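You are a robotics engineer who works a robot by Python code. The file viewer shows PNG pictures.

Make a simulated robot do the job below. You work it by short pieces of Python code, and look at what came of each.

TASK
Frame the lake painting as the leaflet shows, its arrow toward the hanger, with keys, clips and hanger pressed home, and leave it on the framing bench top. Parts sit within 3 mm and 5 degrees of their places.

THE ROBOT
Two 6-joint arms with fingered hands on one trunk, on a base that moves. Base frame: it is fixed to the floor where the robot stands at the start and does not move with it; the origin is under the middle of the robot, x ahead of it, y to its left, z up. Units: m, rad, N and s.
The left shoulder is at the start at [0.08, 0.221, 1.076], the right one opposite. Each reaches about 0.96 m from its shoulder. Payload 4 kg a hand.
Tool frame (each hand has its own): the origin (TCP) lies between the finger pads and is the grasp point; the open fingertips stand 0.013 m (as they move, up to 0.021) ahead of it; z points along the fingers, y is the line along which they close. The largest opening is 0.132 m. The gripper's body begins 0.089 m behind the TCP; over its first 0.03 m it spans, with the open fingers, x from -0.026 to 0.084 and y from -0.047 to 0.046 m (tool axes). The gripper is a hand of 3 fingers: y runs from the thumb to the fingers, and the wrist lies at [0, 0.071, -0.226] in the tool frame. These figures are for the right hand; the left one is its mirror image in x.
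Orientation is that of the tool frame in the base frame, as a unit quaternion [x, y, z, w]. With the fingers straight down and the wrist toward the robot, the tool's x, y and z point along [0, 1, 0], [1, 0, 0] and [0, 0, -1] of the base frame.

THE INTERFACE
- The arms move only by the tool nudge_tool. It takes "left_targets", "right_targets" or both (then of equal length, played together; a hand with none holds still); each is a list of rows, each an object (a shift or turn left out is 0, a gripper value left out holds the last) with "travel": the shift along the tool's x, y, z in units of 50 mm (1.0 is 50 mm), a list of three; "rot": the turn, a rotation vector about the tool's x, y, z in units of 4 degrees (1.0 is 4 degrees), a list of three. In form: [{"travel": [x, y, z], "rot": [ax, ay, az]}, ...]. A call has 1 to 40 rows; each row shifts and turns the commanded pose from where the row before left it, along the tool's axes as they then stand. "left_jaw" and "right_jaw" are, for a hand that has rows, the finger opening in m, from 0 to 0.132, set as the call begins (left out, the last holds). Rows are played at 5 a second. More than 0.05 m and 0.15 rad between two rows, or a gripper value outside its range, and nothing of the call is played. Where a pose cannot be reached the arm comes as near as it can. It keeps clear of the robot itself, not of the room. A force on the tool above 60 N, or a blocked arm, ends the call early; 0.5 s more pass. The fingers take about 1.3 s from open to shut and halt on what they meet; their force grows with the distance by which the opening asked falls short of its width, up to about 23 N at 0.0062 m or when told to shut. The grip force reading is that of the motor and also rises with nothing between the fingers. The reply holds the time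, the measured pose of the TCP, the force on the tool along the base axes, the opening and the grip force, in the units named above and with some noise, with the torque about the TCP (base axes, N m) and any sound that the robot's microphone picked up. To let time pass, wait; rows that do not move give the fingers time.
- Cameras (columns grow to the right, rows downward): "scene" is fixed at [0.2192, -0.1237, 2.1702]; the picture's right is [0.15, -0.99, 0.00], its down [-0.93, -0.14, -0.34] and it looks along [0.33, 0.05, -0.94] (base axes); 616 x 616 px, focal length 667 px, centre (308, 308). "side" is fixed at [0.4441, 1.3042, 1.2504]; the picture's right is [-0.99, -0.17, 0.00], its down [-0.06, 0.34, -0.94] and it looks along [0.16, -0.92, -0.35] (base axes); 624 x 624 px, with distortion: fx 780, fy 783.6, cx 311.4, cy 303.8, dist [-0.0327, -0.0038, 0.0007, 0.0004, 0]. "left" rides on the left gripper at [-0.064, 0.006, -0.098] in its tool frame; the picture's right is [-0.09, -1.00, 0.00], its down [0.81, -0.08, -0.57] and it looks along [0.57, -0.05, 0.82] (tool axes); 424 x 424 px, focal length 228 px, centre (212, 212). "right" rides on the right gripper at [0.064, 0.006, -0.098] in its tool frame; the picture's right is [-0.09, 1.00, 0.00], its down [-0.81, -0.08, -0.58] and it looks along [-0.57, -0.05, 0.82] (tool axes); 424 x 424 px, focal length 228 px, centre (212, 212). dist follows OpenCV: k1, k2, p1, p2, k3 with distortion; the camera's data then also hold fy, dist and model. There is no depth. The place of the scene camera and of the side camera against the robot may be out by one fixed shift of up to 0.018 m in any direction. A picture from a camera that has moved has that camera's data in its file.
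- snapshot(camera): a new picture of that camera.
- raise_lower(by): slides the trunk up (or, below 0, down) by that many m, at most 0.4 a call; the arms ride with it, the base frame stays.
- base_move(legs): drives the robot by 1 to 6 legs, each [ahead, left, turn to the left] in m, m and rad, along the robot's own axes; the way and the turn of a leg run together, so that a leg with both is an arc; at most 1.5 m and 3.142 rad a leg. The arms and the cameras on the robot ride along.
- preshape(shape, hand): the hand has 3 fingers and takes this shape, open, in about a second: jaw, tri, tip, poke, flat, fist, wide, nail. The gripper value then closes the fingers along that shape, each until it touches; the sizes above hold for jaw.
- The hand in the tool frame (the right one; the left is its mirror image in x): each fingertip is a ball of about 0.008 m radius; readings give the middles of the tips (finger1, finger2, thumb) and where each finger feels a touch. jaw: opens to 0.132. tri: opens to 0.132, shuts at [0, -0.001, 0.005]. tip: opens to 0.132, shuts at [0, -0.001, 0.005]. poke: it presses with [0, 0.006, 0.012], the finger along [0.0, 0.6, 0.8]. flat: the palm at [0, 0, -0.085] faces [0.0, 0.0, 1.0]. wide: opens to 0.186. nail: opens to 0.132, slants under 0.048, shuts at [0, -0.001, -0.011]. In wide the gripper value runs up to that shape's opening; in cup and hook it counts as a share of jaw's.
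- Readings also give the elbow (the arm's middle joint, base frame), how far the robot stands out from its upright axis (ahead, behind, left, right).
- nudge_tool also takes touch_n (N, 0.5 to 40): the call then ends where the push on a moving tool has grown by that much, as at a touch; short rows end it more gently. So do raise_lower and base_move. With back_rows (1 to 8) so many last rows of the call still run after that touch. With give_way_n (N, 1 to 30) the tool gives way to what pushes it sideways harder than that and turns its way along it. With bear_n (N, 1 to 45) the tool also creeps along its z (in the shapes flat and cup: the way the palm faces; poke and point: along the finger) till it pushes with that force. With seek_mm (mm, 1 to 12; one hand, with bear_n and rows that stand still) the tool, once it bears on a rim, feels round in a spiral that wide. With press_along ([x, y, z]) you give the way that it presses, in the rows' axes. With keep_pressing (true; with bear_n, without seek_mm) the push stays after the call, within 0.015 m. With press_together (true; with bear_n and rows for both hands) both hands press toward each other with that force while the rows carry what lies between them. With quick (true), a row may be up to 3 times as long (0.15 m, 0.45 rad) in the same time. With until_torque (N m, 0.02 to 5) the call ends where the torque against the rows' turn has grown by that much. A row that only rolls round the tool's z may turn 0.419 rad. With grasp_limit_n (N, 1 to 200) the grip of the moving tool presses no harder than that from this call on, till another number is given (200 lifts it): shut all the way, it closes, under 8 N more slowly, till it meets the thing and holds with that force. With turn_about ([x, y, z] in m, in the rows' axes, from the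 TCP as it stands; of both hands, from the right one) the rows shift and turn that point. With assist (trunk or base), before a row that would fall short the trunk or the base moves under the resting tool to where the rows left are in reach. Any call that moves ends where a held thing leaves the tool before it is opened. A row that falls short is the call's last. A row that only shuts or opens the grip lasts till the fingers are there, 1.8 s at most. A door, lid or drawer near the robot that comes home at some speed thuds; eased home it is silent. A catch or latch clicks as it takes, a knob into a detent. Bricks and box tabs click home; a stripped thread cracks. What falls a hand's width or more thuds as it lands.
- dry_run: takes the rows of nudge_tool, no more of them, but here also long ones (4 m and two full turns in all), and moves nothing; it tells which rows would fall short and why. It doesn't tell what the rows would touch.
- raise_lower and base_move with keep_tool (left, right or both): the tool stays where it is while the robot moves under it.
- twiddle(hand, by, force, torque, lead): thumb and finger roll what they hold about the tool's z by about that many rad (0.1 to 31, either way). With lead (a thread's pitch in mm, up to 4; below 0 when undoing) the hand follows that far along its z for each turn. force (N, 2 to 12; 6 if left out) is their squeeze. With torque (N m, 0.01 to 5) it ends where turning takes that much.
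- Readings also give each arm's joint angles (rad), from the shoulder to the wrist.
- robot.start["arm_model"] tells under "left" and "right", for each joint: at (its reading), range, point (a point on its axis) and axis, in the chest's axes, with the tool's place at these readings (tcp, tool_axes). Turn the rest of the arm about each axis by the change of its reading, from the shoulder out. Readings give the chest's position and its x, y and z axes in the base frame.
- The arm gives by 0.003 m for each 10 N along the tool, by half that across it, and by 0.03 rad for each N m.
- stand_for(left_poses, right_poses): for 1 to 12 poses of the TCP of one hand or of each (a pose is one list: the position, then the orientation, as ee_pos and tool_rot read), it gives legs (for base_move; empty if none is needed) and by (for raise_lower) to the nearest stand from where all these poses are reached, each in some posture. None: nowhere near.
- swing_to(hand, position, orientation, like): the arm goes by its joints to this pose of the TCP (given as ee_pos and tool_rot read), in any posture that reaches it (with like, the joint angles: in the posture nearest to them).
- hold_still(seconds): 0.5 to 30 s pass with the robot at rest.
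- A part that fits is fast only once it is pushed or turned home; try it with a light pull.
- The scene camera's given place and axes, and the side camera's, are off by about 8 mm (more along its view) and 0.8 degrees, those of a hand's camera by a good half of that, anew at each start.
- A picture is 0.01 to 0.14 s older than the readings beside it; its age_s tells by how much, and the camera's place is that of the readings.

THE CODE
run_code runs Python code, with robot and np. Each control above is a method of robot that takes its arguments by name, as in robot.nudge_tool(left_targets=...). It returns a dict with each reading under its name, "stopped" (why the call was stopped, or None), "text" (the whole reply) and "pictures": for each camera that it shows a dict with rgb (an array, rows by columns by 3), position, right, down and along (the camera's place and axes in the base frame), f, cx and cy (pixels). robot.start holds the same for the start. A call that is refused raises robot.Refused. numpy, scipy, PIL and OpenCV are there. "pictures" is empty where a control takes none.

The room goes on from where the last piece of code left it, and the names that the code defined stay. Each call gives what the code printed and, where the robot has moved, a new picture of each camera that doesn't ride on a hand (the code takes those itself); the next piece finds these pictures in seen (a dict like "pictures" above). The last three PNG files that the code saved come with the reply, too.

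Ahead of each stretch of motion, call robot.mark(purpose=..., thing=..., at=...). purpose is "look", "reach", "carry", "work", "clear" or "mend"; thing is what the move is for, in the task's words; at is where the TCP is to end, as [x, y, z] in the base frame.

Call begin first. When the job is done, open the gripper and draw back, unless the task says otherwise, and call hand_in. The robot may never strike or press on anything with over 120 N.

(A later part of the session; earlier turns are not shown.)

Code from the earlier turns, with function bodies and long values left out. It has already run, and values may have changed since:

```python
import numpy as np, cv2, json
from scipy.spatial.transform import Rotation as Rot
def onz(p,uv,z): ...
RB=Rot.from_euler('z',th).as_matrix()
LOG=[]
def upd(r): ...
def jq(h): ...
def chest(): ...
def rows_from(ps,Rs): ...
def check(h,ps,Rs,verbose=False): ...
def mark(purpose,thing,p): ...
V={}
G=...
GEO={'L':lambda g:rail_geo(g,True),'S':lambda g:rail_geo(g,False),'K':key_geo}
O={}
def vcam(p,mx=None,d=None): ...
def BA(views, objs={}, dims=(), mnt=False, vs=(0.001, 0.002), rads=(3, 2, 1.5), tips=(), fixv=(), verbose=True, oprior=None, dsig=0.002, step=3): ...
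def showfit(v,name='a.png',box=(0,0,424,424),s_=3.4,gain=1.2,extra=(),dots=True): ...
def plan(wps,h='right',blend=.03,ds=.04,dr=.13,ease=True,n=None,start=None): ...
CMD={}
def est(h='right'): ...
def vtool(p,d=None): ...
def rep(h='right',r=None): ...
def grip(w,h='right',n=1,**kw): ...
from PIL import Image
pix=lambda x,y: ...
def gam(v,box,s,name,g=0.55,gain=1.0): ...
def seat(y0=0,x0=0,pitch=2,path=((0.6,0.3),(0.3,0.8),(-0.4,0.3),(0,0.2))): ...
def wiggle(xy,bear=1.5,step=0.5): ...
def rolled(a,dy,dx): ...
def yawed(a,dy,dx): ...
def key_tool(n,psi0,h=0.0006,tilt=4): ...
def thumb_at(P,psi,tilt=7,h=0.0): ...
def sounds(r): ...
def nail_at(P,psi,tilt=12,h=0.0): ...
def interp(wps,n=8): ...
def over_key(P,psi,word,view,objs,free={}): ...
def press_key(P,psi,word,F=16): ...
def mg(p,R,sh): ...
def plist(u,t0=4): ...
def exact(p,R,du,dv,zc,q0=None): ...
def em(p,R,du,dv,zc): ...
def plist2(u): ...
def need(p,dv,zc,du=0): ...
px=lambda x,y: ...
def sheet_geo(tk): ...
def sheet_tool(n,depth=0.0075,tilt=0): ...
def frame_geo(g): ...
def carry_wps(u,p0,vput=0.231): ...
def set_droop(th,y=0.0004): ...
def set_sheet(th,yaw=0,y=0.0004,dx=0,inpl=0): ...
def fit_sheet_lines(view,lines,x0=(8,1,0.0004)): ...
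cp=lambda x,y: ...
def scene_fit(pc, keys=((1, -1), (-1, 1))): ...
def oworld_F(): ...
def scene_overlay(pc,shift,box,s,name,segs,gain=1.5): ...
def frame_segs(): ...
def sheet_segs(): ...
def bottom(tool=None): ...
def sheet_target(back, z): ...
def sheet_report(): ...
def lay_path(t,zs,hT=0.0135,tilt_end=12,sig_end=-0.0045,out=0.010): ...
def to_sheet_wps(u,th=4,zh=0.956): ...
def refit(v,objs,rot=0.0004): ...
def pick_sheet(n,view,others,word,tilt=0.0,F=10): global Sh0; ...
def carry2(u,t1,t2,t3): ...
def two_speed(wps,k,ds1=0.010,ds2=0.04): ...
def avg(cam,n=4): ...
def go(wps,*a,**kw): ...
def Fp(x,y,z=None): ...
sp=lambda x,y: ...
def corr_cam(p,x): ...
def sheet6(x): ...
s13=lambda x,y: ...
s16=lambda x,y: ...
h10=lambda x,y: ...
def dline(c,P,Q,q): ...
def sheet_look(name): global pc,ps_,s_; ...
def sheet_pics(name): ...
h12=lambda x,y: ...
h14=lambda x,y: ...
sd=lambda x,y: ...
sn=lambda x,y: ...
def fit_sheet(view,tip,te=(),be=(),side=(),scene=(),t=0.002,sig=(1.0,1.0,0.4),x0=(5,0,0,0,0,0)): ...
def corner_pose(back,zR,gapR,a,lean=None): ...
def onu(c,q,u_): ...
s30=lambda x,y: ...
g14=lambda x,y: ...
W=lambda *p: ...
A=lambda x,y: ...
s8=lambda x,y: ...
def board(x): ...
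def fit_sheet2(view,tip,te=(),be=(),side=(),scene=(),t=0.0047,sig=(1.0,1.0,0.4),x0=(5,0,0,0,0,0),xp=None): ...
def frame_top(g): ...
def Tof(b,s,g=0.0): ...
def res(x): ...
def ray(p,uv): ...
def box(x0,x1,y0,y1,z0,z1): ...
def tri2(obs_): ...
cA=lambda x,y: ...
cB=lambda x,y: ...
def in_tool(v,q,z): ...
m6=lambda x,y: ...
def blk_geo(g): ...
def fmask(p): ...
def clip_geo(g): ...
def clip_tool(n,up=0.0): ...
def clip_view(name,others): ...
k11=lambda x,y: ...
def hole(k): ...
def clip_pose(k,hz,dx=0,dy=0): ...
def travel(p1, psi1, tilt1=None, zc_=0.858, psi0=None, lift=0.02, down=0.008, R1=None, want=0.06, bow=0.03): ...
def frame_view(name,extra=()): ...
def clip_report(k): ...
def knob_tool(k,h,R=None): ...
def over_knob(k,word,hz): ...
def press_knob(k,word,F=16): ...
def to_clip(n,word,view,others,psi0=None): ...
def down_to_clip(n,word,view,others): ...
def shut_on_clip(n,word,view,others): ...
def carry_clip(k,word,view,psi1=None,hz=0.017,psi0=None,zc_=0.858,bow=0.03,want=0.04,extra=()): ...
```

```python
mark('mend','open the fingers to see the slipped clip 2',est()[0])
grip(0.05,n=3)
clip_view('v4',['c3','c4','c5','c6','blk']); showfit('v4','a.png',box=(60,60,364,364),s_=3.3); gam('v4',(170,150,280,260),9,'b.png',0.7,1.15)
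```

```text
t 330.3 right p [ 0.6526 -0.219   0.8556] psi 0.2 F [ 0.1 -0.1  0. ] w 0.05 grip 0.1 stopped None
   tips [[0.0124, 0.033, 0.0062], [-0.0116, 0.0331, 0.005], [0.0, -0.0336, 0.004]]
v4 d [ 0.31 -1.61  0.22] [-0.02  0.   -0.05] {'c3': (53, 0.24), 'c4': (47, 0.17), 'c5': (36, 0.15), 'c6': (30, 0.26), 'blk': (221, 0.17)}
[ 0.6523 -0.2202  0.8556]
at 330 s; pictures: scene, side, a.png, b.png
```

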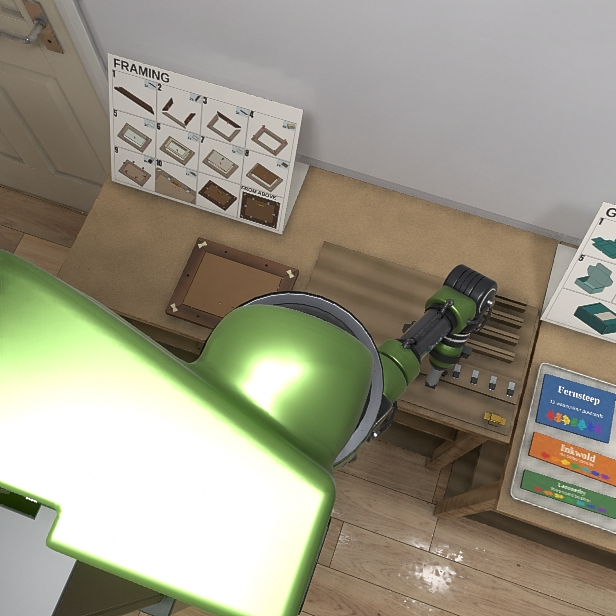

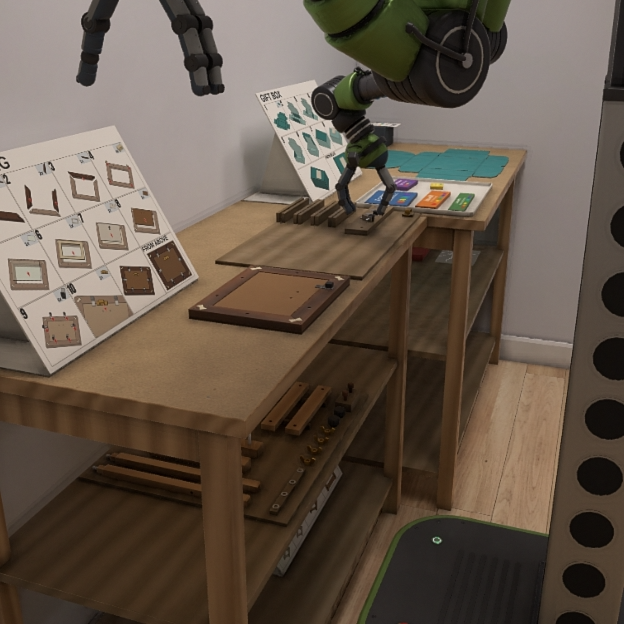

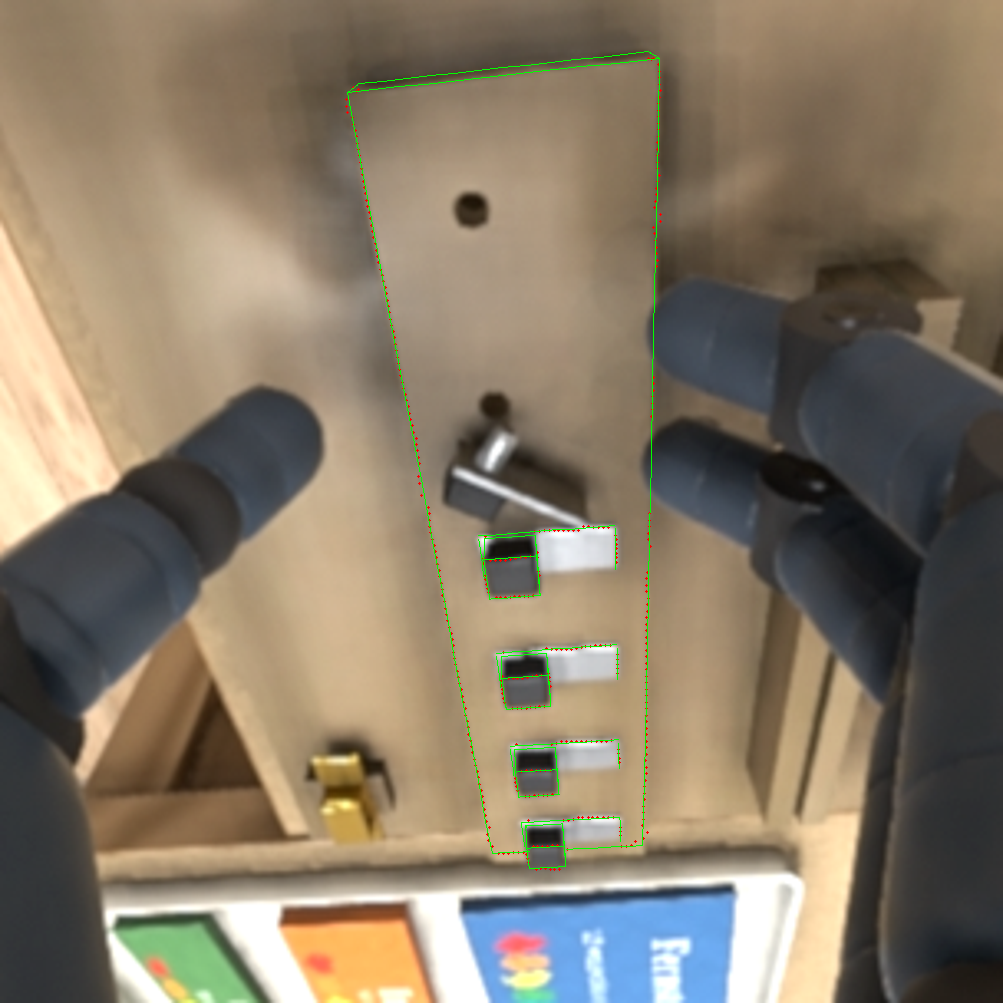

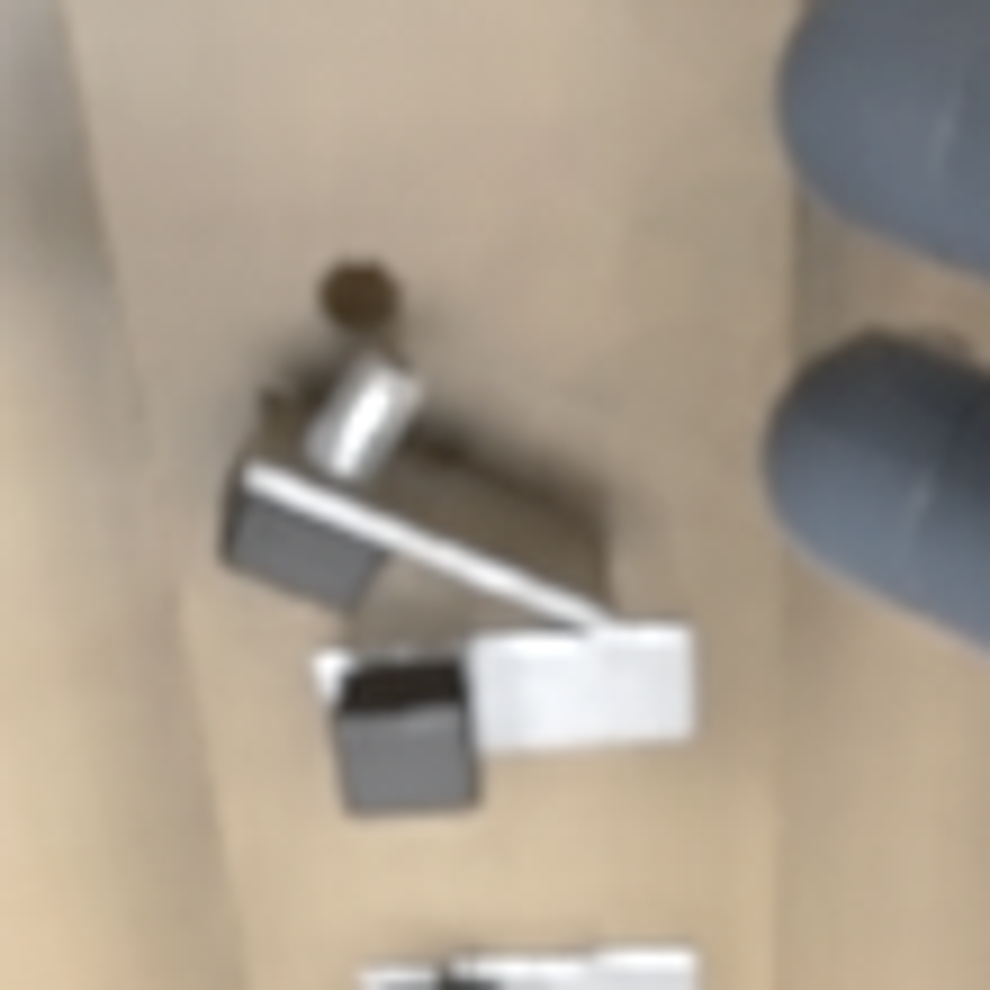

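```python
last=None
for i,l in enumerate(LOG):
    s=l.get('right_shape'); 
    key=(s,round(l.get('right_width',0),3))
    if s!='jaw' or (last and last[0]!='jaw'):
        if key!=last: print(i,l.get('time'),s,l.get('right_width'),l.get('right_finger_force'),np.round(np.array(l['right_fingertips'])*1000,1).tolist(),l.get('right_touch'))
    last=key
print([ (k,V[k]['shape'],V[k]['w']) for k in V if V[k].get('shape','jaw')!='jaw'])
```

```text
43 92.1 nail 0.132 0.0 [[12.0, 73.4, 5.5], [-12.2, 72.8, 6.3], [-0.8, -74.2, 4.8]] None
44 95.5 nail 0.0176 0.1 [[12.1, 16.4, -9.8], [-11.5, 16.9, -9.6], [0.7, -17.0, -11.8]] None
46 99.3 nail 0.0045 3.5 [[12.2, 10.2, -9.4], [-12.1, 10.6, -11.3], [0.5, -9.9, -12.2]] [[0.0083, 0.004, -0.0098], [-0.0085, 0.0051, -0.0104], [0.0007, -0.003, -0.0114]]
49 104.5 nail 0.0051 3.8 [[11.7, 9.6, -10.5], [-12.1, 10.6, -11.3], [0.5, -9.9, -12.2]] [[0.0099, 0.004, -0.01], [-0.0078, 0.0044, -0.0097], [0.0008, -0.0035, -0.0105]]
52 109.4 nail 0.0133 0.1 [[12.0, 14.3, -10.8], [-11.9, 14.1, -11.2], [0.0, -17.3, -11.7]] None
53 111.7 nail 0.018 0.1 [[11.6, 18.2, -11.0], [-12.2, 17.6, -11.6], [1.1, -17.8, -12.6]] None
55 115.0 nail 0.0053 4.4 [[12.6, 11.3, -11.1], [-12.1, 11.3, -11.4], [0.3, -11.0, -11.8]] [[0.0102, 0.0041, -0.0112], [-0.008, 0.0064, -0.011], [0.0008, -0.0044, -0.012]]
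57 119.8 nail 0.0039 3.6 [[13.0, 10.3, -11.0], [-12.1, 11.3, -11.4], [0.3, -11.0, -11.8]] [[0.0108, 0.0039, -0.0108], [-0.0072, 0.0058, -0.01], [-0.0013, -0.0055, -0.0089]]
59 124.6 nail 0.0175 0.1 [[12.6, 16.6, -10.8], [-12.5, 16.7, -10.0], [0.1, -17.8, -11.7]] None
60 126.8 nail 0.0173 0.1 [[12.6, 16.6, -10.8], [-12.5, 16.7, -10.0], [0.1, -17.8, -11.7]] None
62 130.0 nail 0.0047 4.4 [[12.4, 10.0, -11.1], [-12.2, 10.2, -10.7], [0.2, -10.9, -11.0]] [[0.0092, 0.0043, -0.009], [-0.0093, 0.0043, -0.0101], [-0.0006, -0.0038, -0.0108]]
63 132.9 nail 0.0035 3.7 [[12.4, 10.0, -11.1], [-12.3, 10.2, -10.0], [0.1, -11.9, -11.1]] [[0.0093, 0.0045, -0.01], [-0.0089, 0.004, -0.0092], [-0.0017, -0.0043, -0.01]]
68 140.8 nail 0.0026 3.7 [[11.7, 9.1, -10.7], [-11.2, 9.9, -10.9], [0.1, -11.1, -12.0]] [[0.0082, 0.0042, -0.0042], [-0.0089, 0.004, -0.0036], [0.0011, -0.0069, -0.0042]]
69 142.2 nail 0.0021 4.3 [[11.7, 9.1, -10.7], [-11.9, 9.5, -10.4], [-0.3, -10.6, -11.5]] [[0.0097, 0.0042, -0.0059], [-0.0078, 0.0034, -0.0028], [0.0043, -0.0072, -0.0045]]
70 144.5 nail 0.0184 0.1 [[12.4, 16.7, -11.2], [-12.2, 17.4, -10.9], [-0.1, -17.9, -12.4]] None
73 151.5 nail 0.005 4.7 [[12.2, 11.0, -11.5], [-11.4, 11.2, -11.6], [-0.3, -10.5, -12.5]] [[0.0101, 0.0048, -0.0103], [-0.0082, 0.0052, -0.01], [-0.0007, -0.0036, -0.011]]
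77 160.6 nail 0.0169 0.1 [[11.8, 17.0, -10.5], [-11.9, 16.4, -10.6], [0.0, -17.6, -12.0]] None
78 162.2 poke 0.0 0.1 [[11.5, 11.3, -19.8], [-11.8, 12.1, -19.9], [-0.2, 24.9, -11.4]] None
80 163.6 jaw 0.1295 0.1 [[11.4, 71.6, 5.8], [-12.3, 68.9, 5.9], [0.0, -69.8, 6.4]] None
[('i0', 'nail', 0.132), ('j0', 'nail', 0.0176), ('j1', 'nail', 0.0176), ('j2', 'nail', 0.0045), ('k0', 'nail', 0.0045), ('k1', 'nail', 0.0045), ('k2', 'nail', 0.0051), ('k3', 'nail', 0.0051), ('k4', 'nail', 0.0051), ('k5', 'nail', 0.0133), ('m0', 'nail', 0.018), ('m1', 'nail', 0.0053), ('m2', 'nail', 0.005), ('m3', 'nail', 0.0039), ('m4', 'nail', 0.0035), ('m5', 'nail', 0.0175), ('n0', 'nail', 0.0173), ('n1', 'nail', 0.0047), ('n2', 'nail', 0.0035), ('n3', 'nail', 0.0035), ('n4', 'nail', 0.0036), ('n5', 'nail', 0.0036), ('n6', 'nail', 0.0036), ('n7', 'nail', 0.0026), ('n8', 'nail', 0.0021), ('n9', 'nail', 0.0184), ('o0', 'nail', 0.0183), ('o1', 'nail', 0.005), ('o2', 'nail', 0.0049), ('o3', 'nail', 0.0049), ('o4', 'nail', 0.0049), ('o5', 'nail', 0.0169)]
at 330 s; pictures: none, as the robot has not moved
```

```python
gam('j1',(130,130,330,300),5,'a.png',0.6,1.2); gam('k2',(130,130,330,300),5,'b.png',0.6,1.2)
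for k in ['j0','j1','j2','k0','k1','k2','k3','k4','k5','m1','n1','n7','n8','o1']:
    p,R=vtool(V[k]); print(k,np.round(p,4),np.round(R[2],3),V[k]['w'])
for i in list(range(43,60))+[68,69]:
    l=LOG[i]; print(i,l.get('stopped') and l['stopped'][:40],np.round(RB.T@np.array(l['right_ee_pos']),4) if 'right_ee_pos' in l else None, l.get('right_wrist_force'),l.get('right_touch'))
```

```text
j0 [0.641  0.0074 0.8409] [ 0.001  0.004 -1.   ] 0.0176
j1 [0.6408 0.005  0.808 ] [ 0.     0.065 -0.998] 0.0176
j2 [0.6407 0.0049 0.8082] [ 0.     0.065 -0.998] 0.0045
k0 [0.7556 0.1252 0.8244] [ 0.065  0.075 -0.995] 0.0045
k1 [0.7545 0.1255 0.8187] [ 0.055  0.079 -0.995] 0.0045
k2 [0.7545 0.1254 0.8162] [ 0.053  0.079 -0.995] 0.0051
k3 [0.7546 0.1254 0.8163] [ 0.054  0.079 -0.995] 0.0051
k4 [0.7549 0.1251 0.8155] [ 0.053  0.078 -0.996] 0.0051
k5 [0.7552 0.1248 0.8286] [ 0.055  0.08  -0.995] 0.0133
m1 [0.6897 0.0042 0.8072] [-0.004  0.068 -0.998] 0.0053
n1 [ 0.7811 -0.0123  0.8081] [ 0.002  0.073 -0.997] 0.0047
n7 [0.7514 0.3322 0.8169] [-0.036  0.188 -0.982] 0.0026
n8 [0.7504 0.333  0.8165] [-0.033  0.191 -0.981] 0.0021
o1 [ 0.8362 -0.0106  0.8072] [ 0.001  0.073 -0.997] 0.005
43 None [0.6608 0.2251 0.9208] [0.4, -0.5, 0.4] None
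44 None [0.6418 0.0073 0.8423] [-0.3, -0.7, 0.5] None
45 None [0.6415 0.0047 0.8092] [-0.7, -0.5, 0.3] None
46 None [0.6414 0.0047 0.8092] [0.6, 0.6, 0.4] [[0.0083, 0.004, -0.0098], [-0.0085, 0.0051, -0.0104], [0.0007, -0.003, -0.0114]]
47 None [0.755  0.1264 0.8229] [-0.1, -0.6, 0.4] [[0.0089, 0.0041, -0.0104], [-0.0086, 0.0044, -0.0104], [0.0012, -0.0033, -0.0113]]
48 None [0.7531 0.1272 0.8178] [-0.5, 0.0, 0.1] [[0.0087, 0.0036, -0.0097], [-0.0084, 0.0048, -0.0104], [0.0008, -0.0041, -0.0116]]
49 stopped in row 6 (right hand): the force [0.7548 0.1259 0.8163] [-2.0, -1.1, 1.0] [[0.0099, 0.004, -0.01], [-0.0078, 0.0044, -0.0097], [0.0008, -0.0035, -0.0105]]
50 None [0.7546 0.126  0.8164] [0.3, 0.3, 1.1] [[0.01, 0.0035, -0.0101], [-0.0075, 0.0044, -0.0102], [0.0009, -0.0043, -0.0103]]
51 None [0.7537 0.1268 0.8141] [0.0, 1.2, 1.7] [[0.0095, 0.004, -0.0105], [-0.0081, 0.0055, -0.0105], [-0.0007, -0.0052, -0.0088]]
52 None [0.7549 0.126  0.8285] [1.1, -0.1, 0.0] None
53 None [0.6901 0.0071 0.8285] [0.5, -0.3, 0.1] None
54 None [0.6912 0.0048 0.8077] [0.0, 1.1, -0.3] None
55 None [0.6912 0.0047 0.8076] [-0.3, -0.4, 0.0] [[0.0102, 0.0041, -0.0112], [-0.008, 0.0064, -0.011], [0.0008, -0.0044, -0.012]]
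56 None [0.5932 0.1275 0.8223] [0.0, -0.4, 0.2] [[0.0099, 0.0048, -0.0107], [-0.0068, 0.0062, -0.011], [0.0012, -0.0037, -0.0113]]
57 stopped in row 8 (right hand): the force [0.5949 0.1286 0.8158] [-1.2, -1.8, 1.5] [[0.0108, 0.0039, -0.0108], [-0.0072, 0.0058, -0.01], [-0.0013, -0.0055, -0.0089]]
58 None [0.595  0.1249 0.8163] [-1.1, 0.1, 1.1] [[0.0111, 0.0032, -0.0107], [-0.0064, 0.0056, -0.009], [-0.0002, -0.0047, -0.0102]]
59 None [0.5939 0.1262 0.8301] [0.0, -0.5, 0.1] None
68 None [0.7513 0.3336 0.8169] [-0.5, 0.8, 1.0] [[0.0082, 0.0042, -0.0042], [-0.0089, 0.004, -0.0036], [0.0011, -0.0069, -0.0042]]
69 None [0.7509 0.334  0.8169] [0.4, 0.0, -0.7] [[0.0097, 0.0042, -0.0059], [-0.0078, 0.0034, -0.0028], [0.0043, -0.0072, -0.0045]]
at 330 s; pictures: a.png, b.png
```

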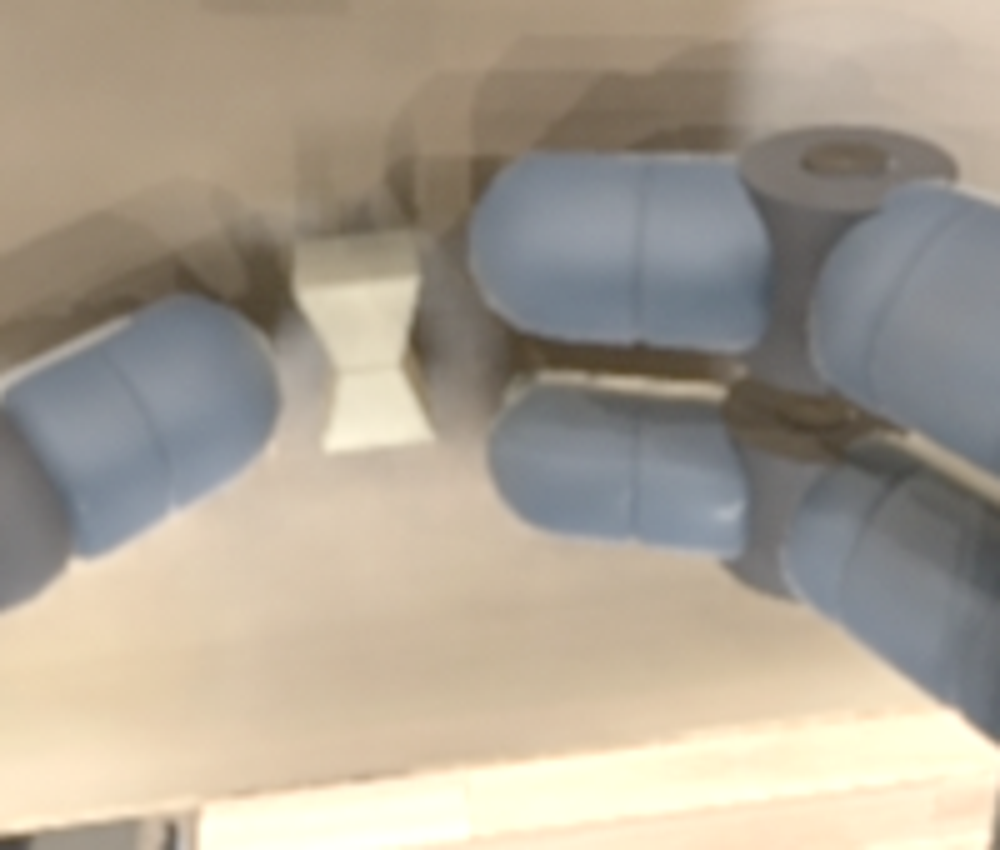

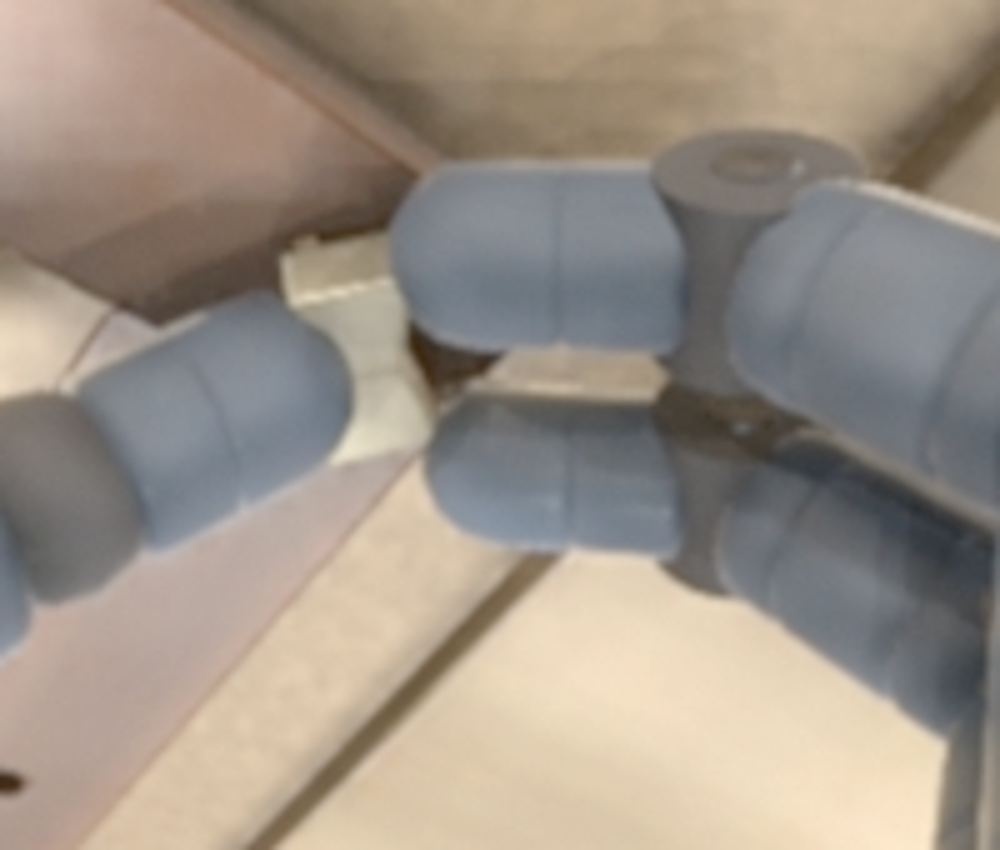

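```python
cm=vcam(V['v4'])
def px(x,y): return np.array([170+x/9,150+y/9])
ZT=G['zk']+0.0118
for nm,(x,y,z) in {'plate near top':(247,468,ZT),'plate far top':(607,622,ZT),'plate near bottom':(265,395,G['zk']),'plate far bottom':(600,500,G['zk']),'knob top near':(225,553,ZT),'knob top far':(355,608,ZT),'pin tip':(395,372,G['zk']+0.0059),'pin root':(330,465,G['zk']+0.0059),'hole2':(358,295,G['zk'])}.items():
    print(nm,np.round(onz(cm,px(x,y),z),4))
print(O['blk'],O['c3'])
```

```text
plate near top [ 0.6438 -0.2415  0.83  ]
plate far top [ 0.6691 -0.2579  0.83  ]
plate near bottom [ 0.6444 -0.2425  0.8182]
plate far bottom [ 0.6698 -0.2547  0.8182]
knob top near [ 0.6412 -0.2488  0.83  ]
knob top far [ 0.6502 -0.2548  0.83  ]
pin tip [ 0.6548 -0.238   0.8241]
pin root [ 0.6492 -0.2456  0.8241]
hole2 [ 0.6524 -0.2346  0.8182]
{'t': 'Blk', 'x': array([ 0.6596, -0.2884,  0.    ,  0.    ,  0.    ,  0.    ]), 'z': 'zk', 'held': False, 'R0': array([[1., 0., 0.],
       [0., 1., 0.],
       [0., 0., 1.]])} {'t': 'C', 'x': array([ 0.6528, -0.2718,  0.    ,  0.    ,  0.    ,  0.    ]), 'z': 'zc', 'held': False, 'R0': array([[1., 0., 0.],
       [0., 1., 0.],
       [0., 0., 1.]])}
at 330 s; pictures: none, as the robot has not moved
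```

```python
G.update(dict(Ca=0.0058,Ch_=0.0075,Ct=0.0015,Cl=0.0238,Cr=0.0063,Cw=0.006,Pl=0.009,Pr=0.0024))
def clip_geo2(g):
    v1,t1,b1,r1,f1=box(-g['Ca'],g['Ca'],-g['Ca'],g['Ca'],0,g['Ch_'])
    v2,t2,b2,r2,f2=box(-g['Cr'],g['Cl'],-g['Cw'],g['Cw'],-g['Ct'],0)
    n=12; a=np.arange(n)*2*np.pi/n; c=np.c_[np.cos(a),np.sin(a)]*g['Pr']
    v3=np.vstack([np.c_[c,np.full(n,-g['Ct'])],np.c_[c,np.full(n,-g['Ct']-g['Pl'])]])
    E=t1+r1+[(i+8,j+8) for i,j in t2+b2+r2]+[(16+n+i,16+n+(i+1)%n) for i in range(n)]+[(16+i,16+n+i) for i in (0,6)]
    F=f1+[[i+8 for i in f] for f in f2]+[[16+i,16+(i+1)%n,16+n+(i+1)%n,16+n+i] for i in range(n)]
    return np.vstack([v1,v2,v3]),E,F
GEO['C2']=clip_geo2
Rside=Rot.from_rotvec([np.pi/2,0,0]).as_matrix()   # clip z -> -y
O['s2']=dict(t='C2',x=np.array([0.6486,-0.2457,0.006,0,0,np.radians(-32)]),z='zk',held=False,R0=Rside)
V['v4']['objs']=['c3','c4','c5','c6','blk','s2']
showfit('v4','a.png',box=(180,165,260,245),s_=12,dots=False)
BA(['v4'],{'s2':[0,1,5]},vs=(0.001,0.0005),step=1,rads=(2,1.5,1.2))
showfit('v4','b.png',box=(180,165,260,245),s_=12)
```

```text
s2 [ 648.98 -246.56    6.  ] [  0.     0.   -31.75] +- [ 0.11  0.12 11.46]
v4 d [ 0.31 -1.68  0.14] [-0.02  0.   -0.05] {'c3': (77, 0.24), 'c4': (69, 0.15), 'c5': (53, 0.15), 'c6': (44, 0.27), 'blk': (225, 0.16), 's2': (64, 0.16)}
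at 330 s; pictures: a.png, b.png
```

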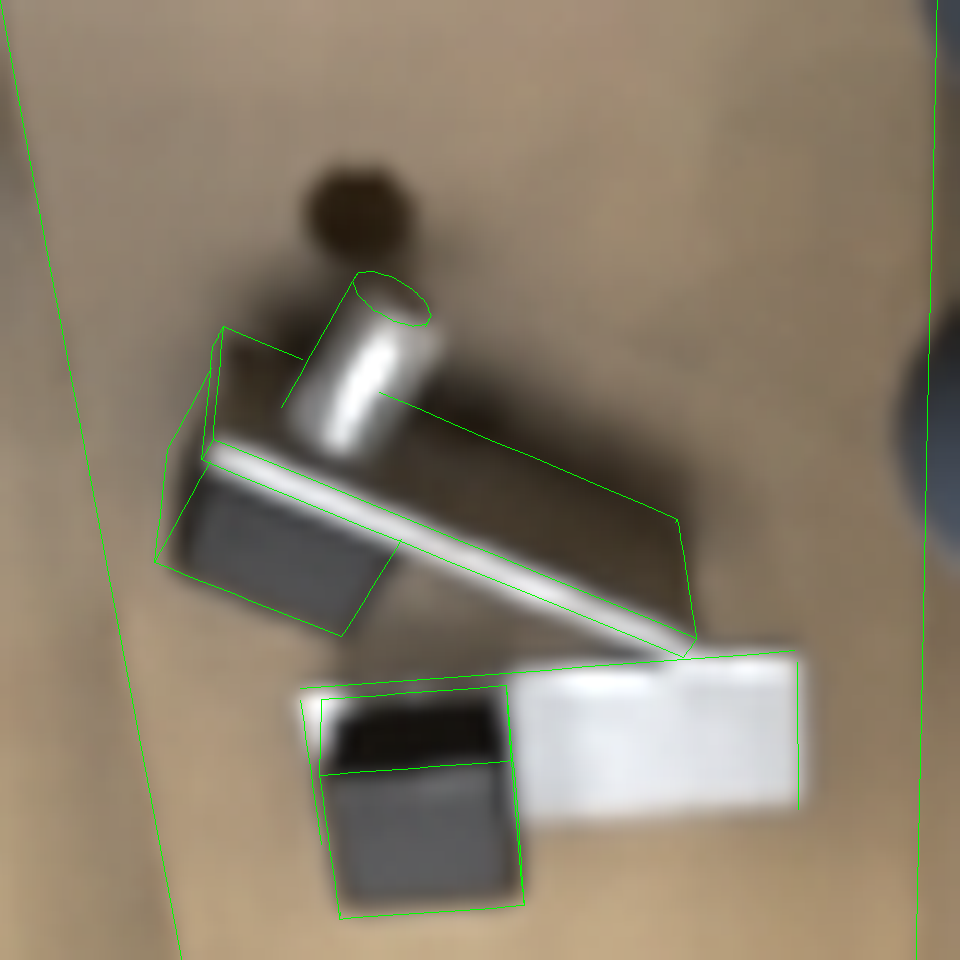

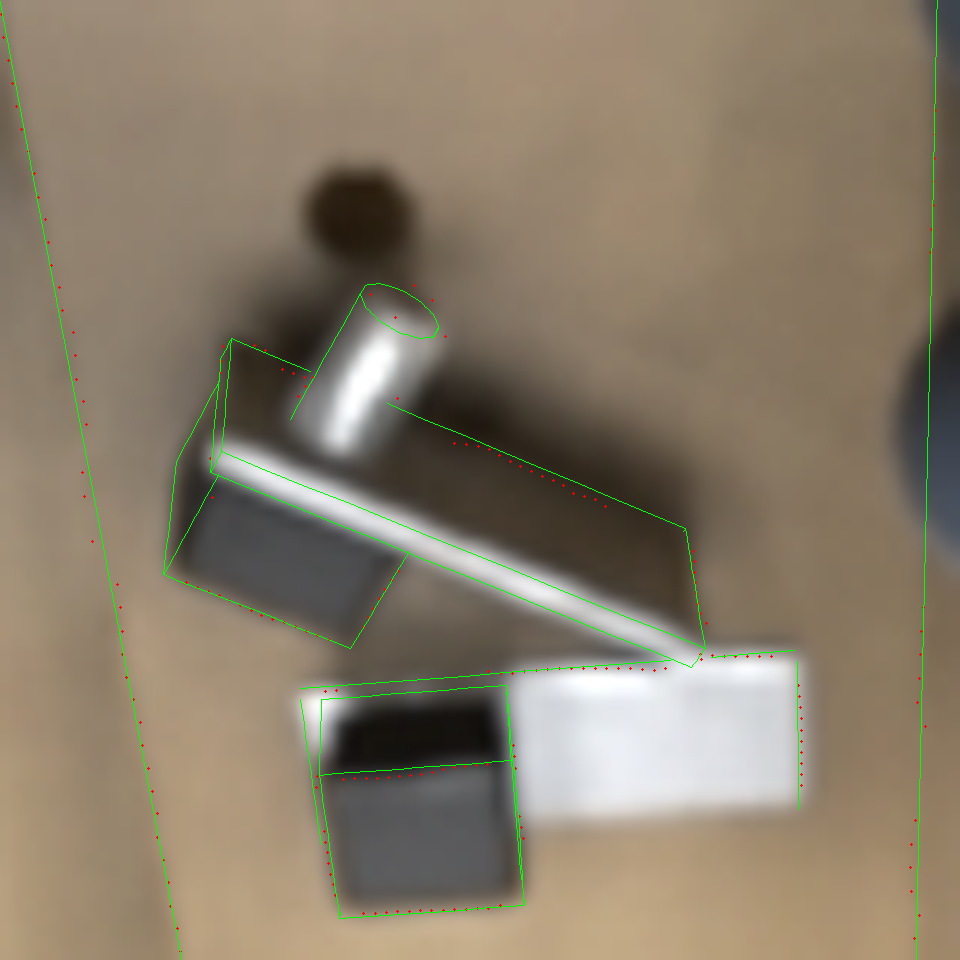

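```python
print(list(O.keys())); print(list(GEO.keys())); print(list(V.keys()))
gam('v4',(260,100,400,300),5,'a.png',0.8,1.1)
gam('v4',(95,160,175,240),12,'b.png',0.8,1.1)
S=avg('scene',4) 
Image.fromarray(np.asarray(S['rgb']).astype(np.uint8)).crop((400,260,550,440)).resize((900,1080),Image.BICUBIC).save('c.png')
for i,l in enumerate(LOG):
    t=l.get('right_touch')
    if t and any(x and x[2]>0.011 for x in t): print(i,l['right_shape'],l['right_width'],t)
```

```text
['L2t', 'L1t', 'S1t', 'S2t', 'K4t', 'K3t', 'K2t', 'K1t', 'L2g', 'L2h', 'A', 'S1g', 'L1g', 'S1h', 'B', 'S2g', 'S2h', 'C', 'L1h', 'D', 'K4g', 'Kh', 'KA', 'K3g', 'Kg', 'gl', 'mt', 'pt', 'bk', 'Sh', 'F', 'c1', 'c2', 'c3', 'c4', 'c5', 'c6', 'blk', 'Ch', 'k1', 's2']
['L', 'S', 'K', 'K2', 'Pg', 'Pm', 'Pp', 'Pb', 'F', 'F2', 'C', 'Blk', 'C2']
['a0', 'l0', 'a1', 'a2', 'a3', 'a4', 'b0', 'b1', 'b2', 'b3', 'c0', 'c1', 'd0', 'd1', 'd2', 'd3', 'e0', 'e1', 'e2', 'f0', 'f1', 'f2', 'g0', 'g1', 'h0', 'h1', 'h2', 'h3', 'h4', 'i0', 'j0', 'j1', 'j2', 'k0', 'k1', 'k2', 'k3', 'k4', 'k5', 'm0', 'm1', 'm2', 'm3', 'm4', 'm5', 'n0', 'n1', 'n2', 'n3', 'n4', 'n5', 'n6', 'n7', 'n8', 'n9', 'o0', 'o1', 'o2', 'o3', 'o4', 'o5', 'p0', 'p1', 'p2', 'p3', 'q0', 'q1', 'q2', 'q3', 'q4', 'q5', 'r0', 's0', 's1', 's2', 's3', 's4', 's5', 's6', 's7', 's8', 't0', 't1', 't2', 't3', 't4', 't5', 't6', 't7', 't8', 'p4', 'p5', 'b4', 'b5', 'b6', 'b7', 'b8', 'b9', 'b10', 'u0', 'u1', 'u2', 'u3', 'u4', 'u5', 'u6', 'u7', 'u8', 'u9', 'v0', 'v1', 'v2', 'v3', 'v4']
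9 jaw 0.0381 [None, None, [0.0008, -0.03, 0.0143]]
10 jaw 0.0381 [None, None, [-0.001, -0.0291, 0.0145]]
38 jaw 0.0249 [[0.0117, 0.0166, 0.0116], [-0.0118, 0.0163, 0.0106], [-0.0003, -0.014, 0.0041]]
39 jaw 0.0249 [[0.0122, 0.0174, 0.0111], [-0.0105, 0.0164, 0.0118], [0.0002, -0.0142, 0.004]]
82 jaw 0.0143 [None, None, [-0.001, -0.0173, 0.015]]
84 jaw 0.0156 [None, None, [0.0016, -0.0199, 0.0151]]
85 jaw 0.0148 [None, None, [-0.0022, -0.0183, 0.0156]]
86 jaw 0.0147 [None, None, [0.0005, -0.0169, 0.0145]]
88 jaw 0.0144 [None, None, [0.0006, -0.0169, 0.015]]
138 jaw 0.0075 [[0.0062, 0.006, 0.0062], [-0.0061, 0.0065, 0.0062], [0.0024, -0.0151, 0.0141]]
140 jaw 0.0152 [None, [-0.0114, 0.0139, 0.0134], None]
148 jaw 0.0168 [None, None, [-0.002, -0.0191, 0.0145]]
at 330 s; pictures: a.png, b.png, c.png
```

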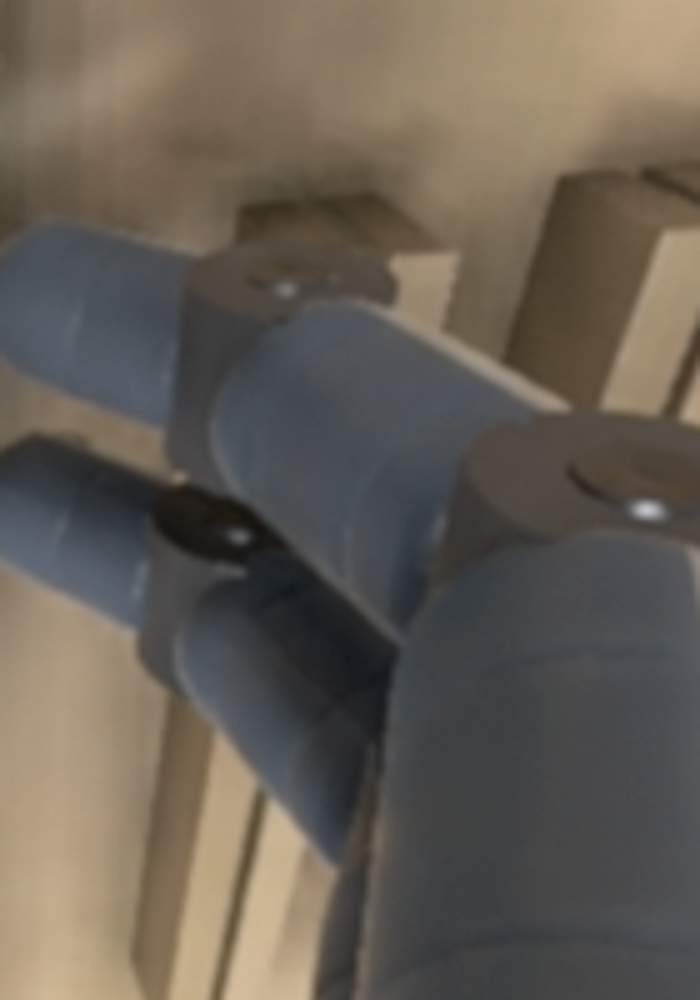

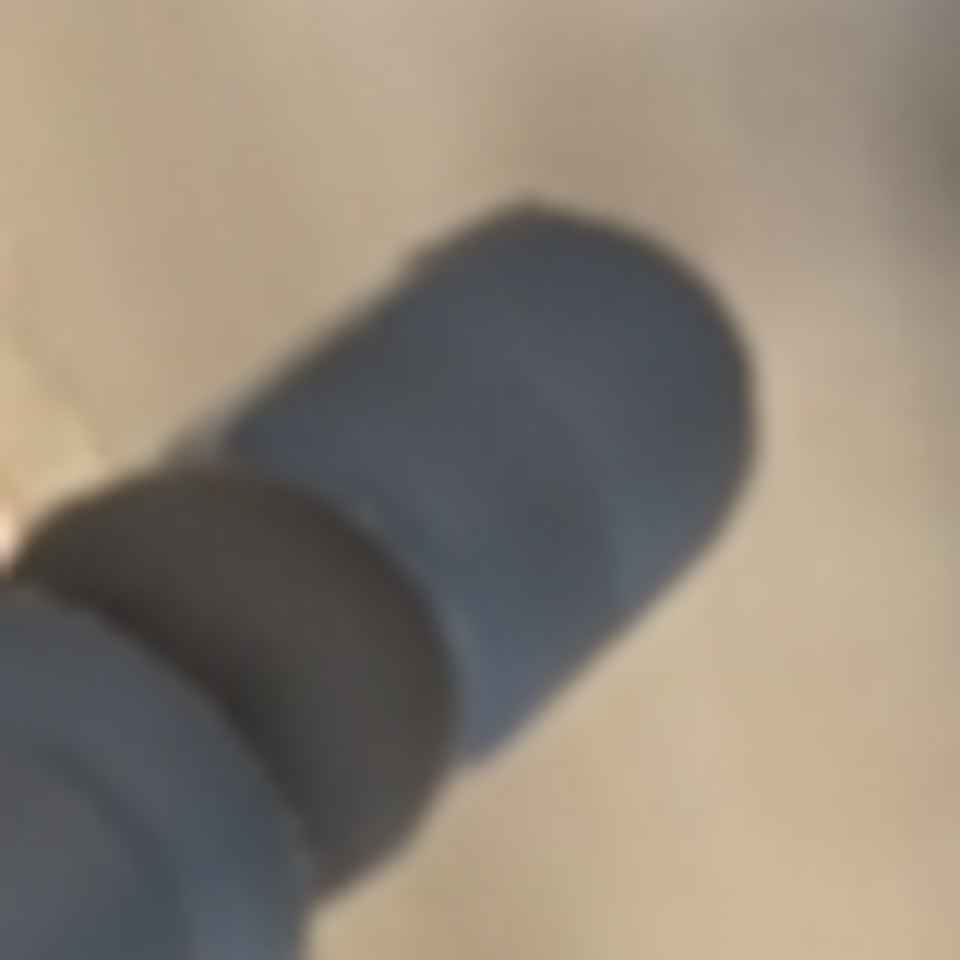

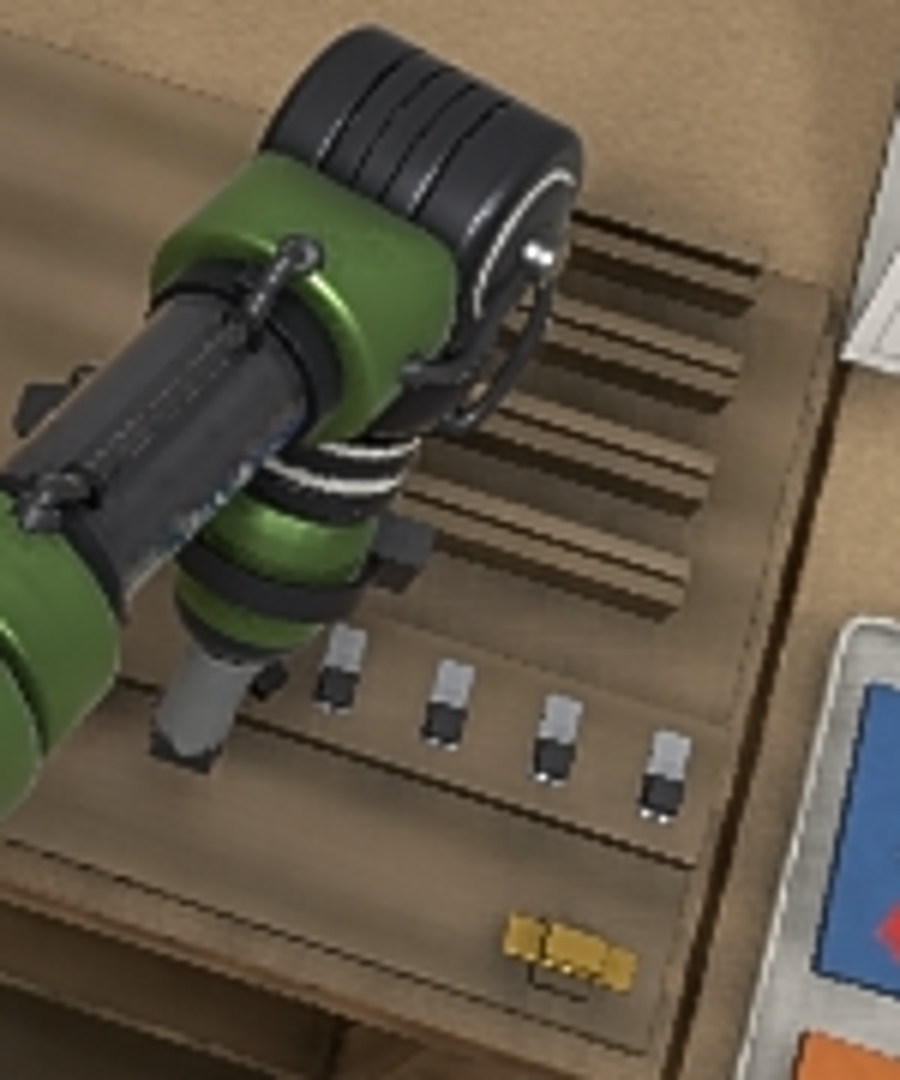

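```python
cm=vcam(V['v4'])
def px(x,y): return np.array([260+x/5,100+y/5])
for nm,(x,y) in {'r1 bottom near':(240,208),'r1 bottom far':(372,193),'r2 bottom near':(560,180)}.items(): print(nm,np.round(onz(cm,px(x,y),G['zt']),4))
for z in (0.824,0.826,0.828,0.83): print(z,np.round(onz(cm,px(460,252),z),4),np.round(onz(cm,px(660,230),z),4))
G.update(dict(rw=0.009,rs=0.0013,rl=0.15,zr=0.8266))
def rack_geo(g):
    Vs=[];E=[];F=[]
    for x0,x1 in ((-g['rw'],-g['rs']),(g['rs'],g['rw'])):
        v,t,b,r,f=box(x0,x1,-g['rl'],0,g['zt']-g['zr'],0); n=len(Vs)*8; Vs.append(v)
        E+=[(i+n,j+n) for i,j in t+r]; F+=[[i+n for i in q] for q in f]
    return np.vstack(Vs),E,F
GEO['Rk']=rack_geo
O['rk']=dict(t='Rk',x=np.array([0.7255,-0.214,0,0,0,0.]),z='zr',held=False,R0=np.eye(3))
showfit('v3','a.png',box=(260,100,400,380),s_=3.6,extra=['rk']); showfit('v4','b.png',box=(260,100,400,380),s_=3.6,extra=['rk']); showfit('u0','c.png',box=(260,100,400,380),s_=3.6,extra=['rk'])
```

```text
r1 bottom near [ 0.7185 -0.2169  0.8066]
r1 bottom far [ 0.7352 -0.2166  0.8066]
r2 bottom near [ 0.7589 -0.2172  0.8066]
0.824 [ 0.7382 -0.2183  0.824 ] [ 0.7607 -0.2179  0.824 ]
0.826 [ 0.737  -0.2175  0.826 ] [ 0.7591 -0.217   0.826 ]
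0.828 [ 0.7358 -0.2166  0.828 ] [ 0.7576 -0.2162  0.828 ]
0.83 [ 0.7346 -0.2158  0.83  ] [ 0.7561 -0.2153  0.83  ]
at 330 s; pictures: a.png, b.png, c.png
```

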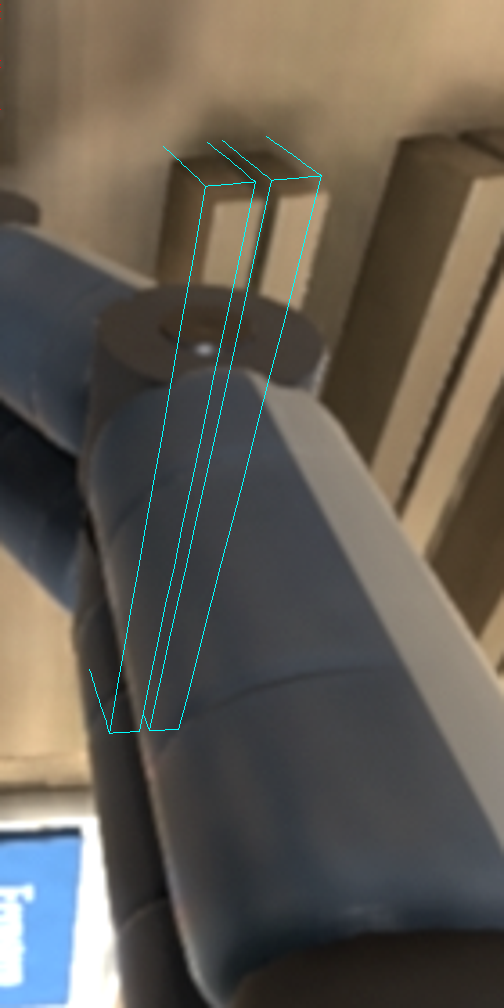

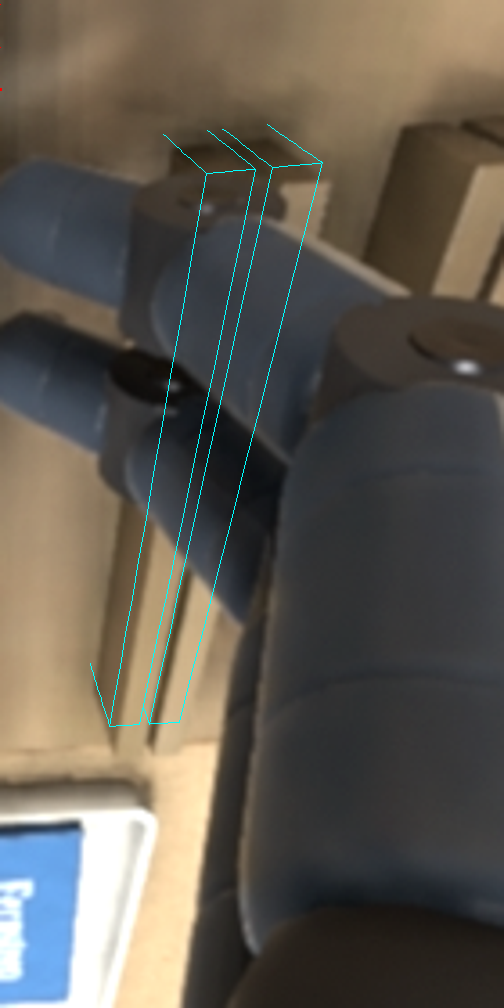

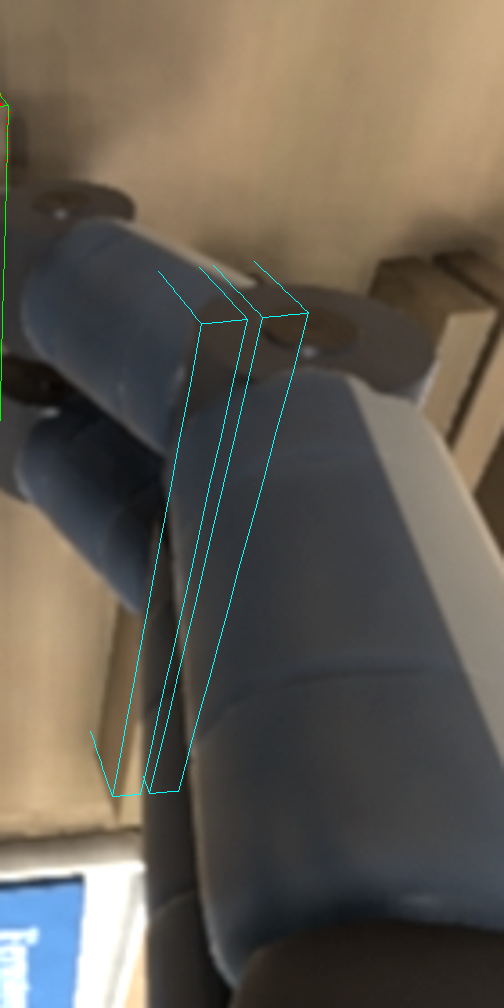

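```python
O['rk']['x'][:2]=[0.7273,-0.2172]; G['rl']=0.16
O['rk2']=dict(t='Rk',x=np.array([0.7677,-0.2172,0,0,0,0.]),z='zr',held=False,R0=np.eye(3))
for v in ('v3','v4'): V[v]['objs']=[n for n in V[v]['objs'] if not n.startswith('rk')]+['rk','rk2']
BA(['v3','v4'],{'rk':[0,1],'rk2':[0,1]},dims=('rw','rs','zr'),vs=(0.001,0.0005),step=1.5,rads=(3,2,1.5))
showfit('v3','a.png',box=(280,110,400,230),s_=8); showfit('v4','b.png',box=(260,100,400,380),s_=3.6)
print(chest(), jq('right'))
```

```text
{'rw': '8.97+-0.04', 'rs': '1.35+-0.02', 'zr': '827.89+-0.34'}
rk [ 727.12 -216.71    0.  ] [0. 0. 0.] +- [0.18 0.18]
rk2 [ 767.34 -216.5     0.  ] [0. 0. 0.] +- [0.29 0.17]
v3 d [ 0.17  0.53 -0.29] [ 0.03  0.01 -0.12] {'c3': (29, 0.24), 'c4': (47, 0.14), 'c5': (36, 0.17), 'c6': (30, 0.16), 'blk': (160, 0.22), 'rk': (123, 0.12), 'rk2': (308, 0.13)}
v4 d [ 0.31 -1.68  0.18] [ 0.01 -0.   -0.08] {'c3': (52, 0.24), 'c4': (47, 0.17), 'c5': (36, 0.18), 'c6': (30, 0.33), 'blk': (221, 0.16), 's2': (49, 0.17), 'rk': (167, 0.22), 'rk2': (144, 0.09)}
(array([0.263 , 0.1778, 1.5699]), array([[ 1.    ,  0.0036,  0.0018],
       [-0.0036,  1.    ,  0.0002],
       [-0.0018, -0.0002,  1.    ]])) [ 0.428  0.171  1.14  -0.297 -1.95  -0.456]
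at 330 s; pictures: a.png, b.png
```

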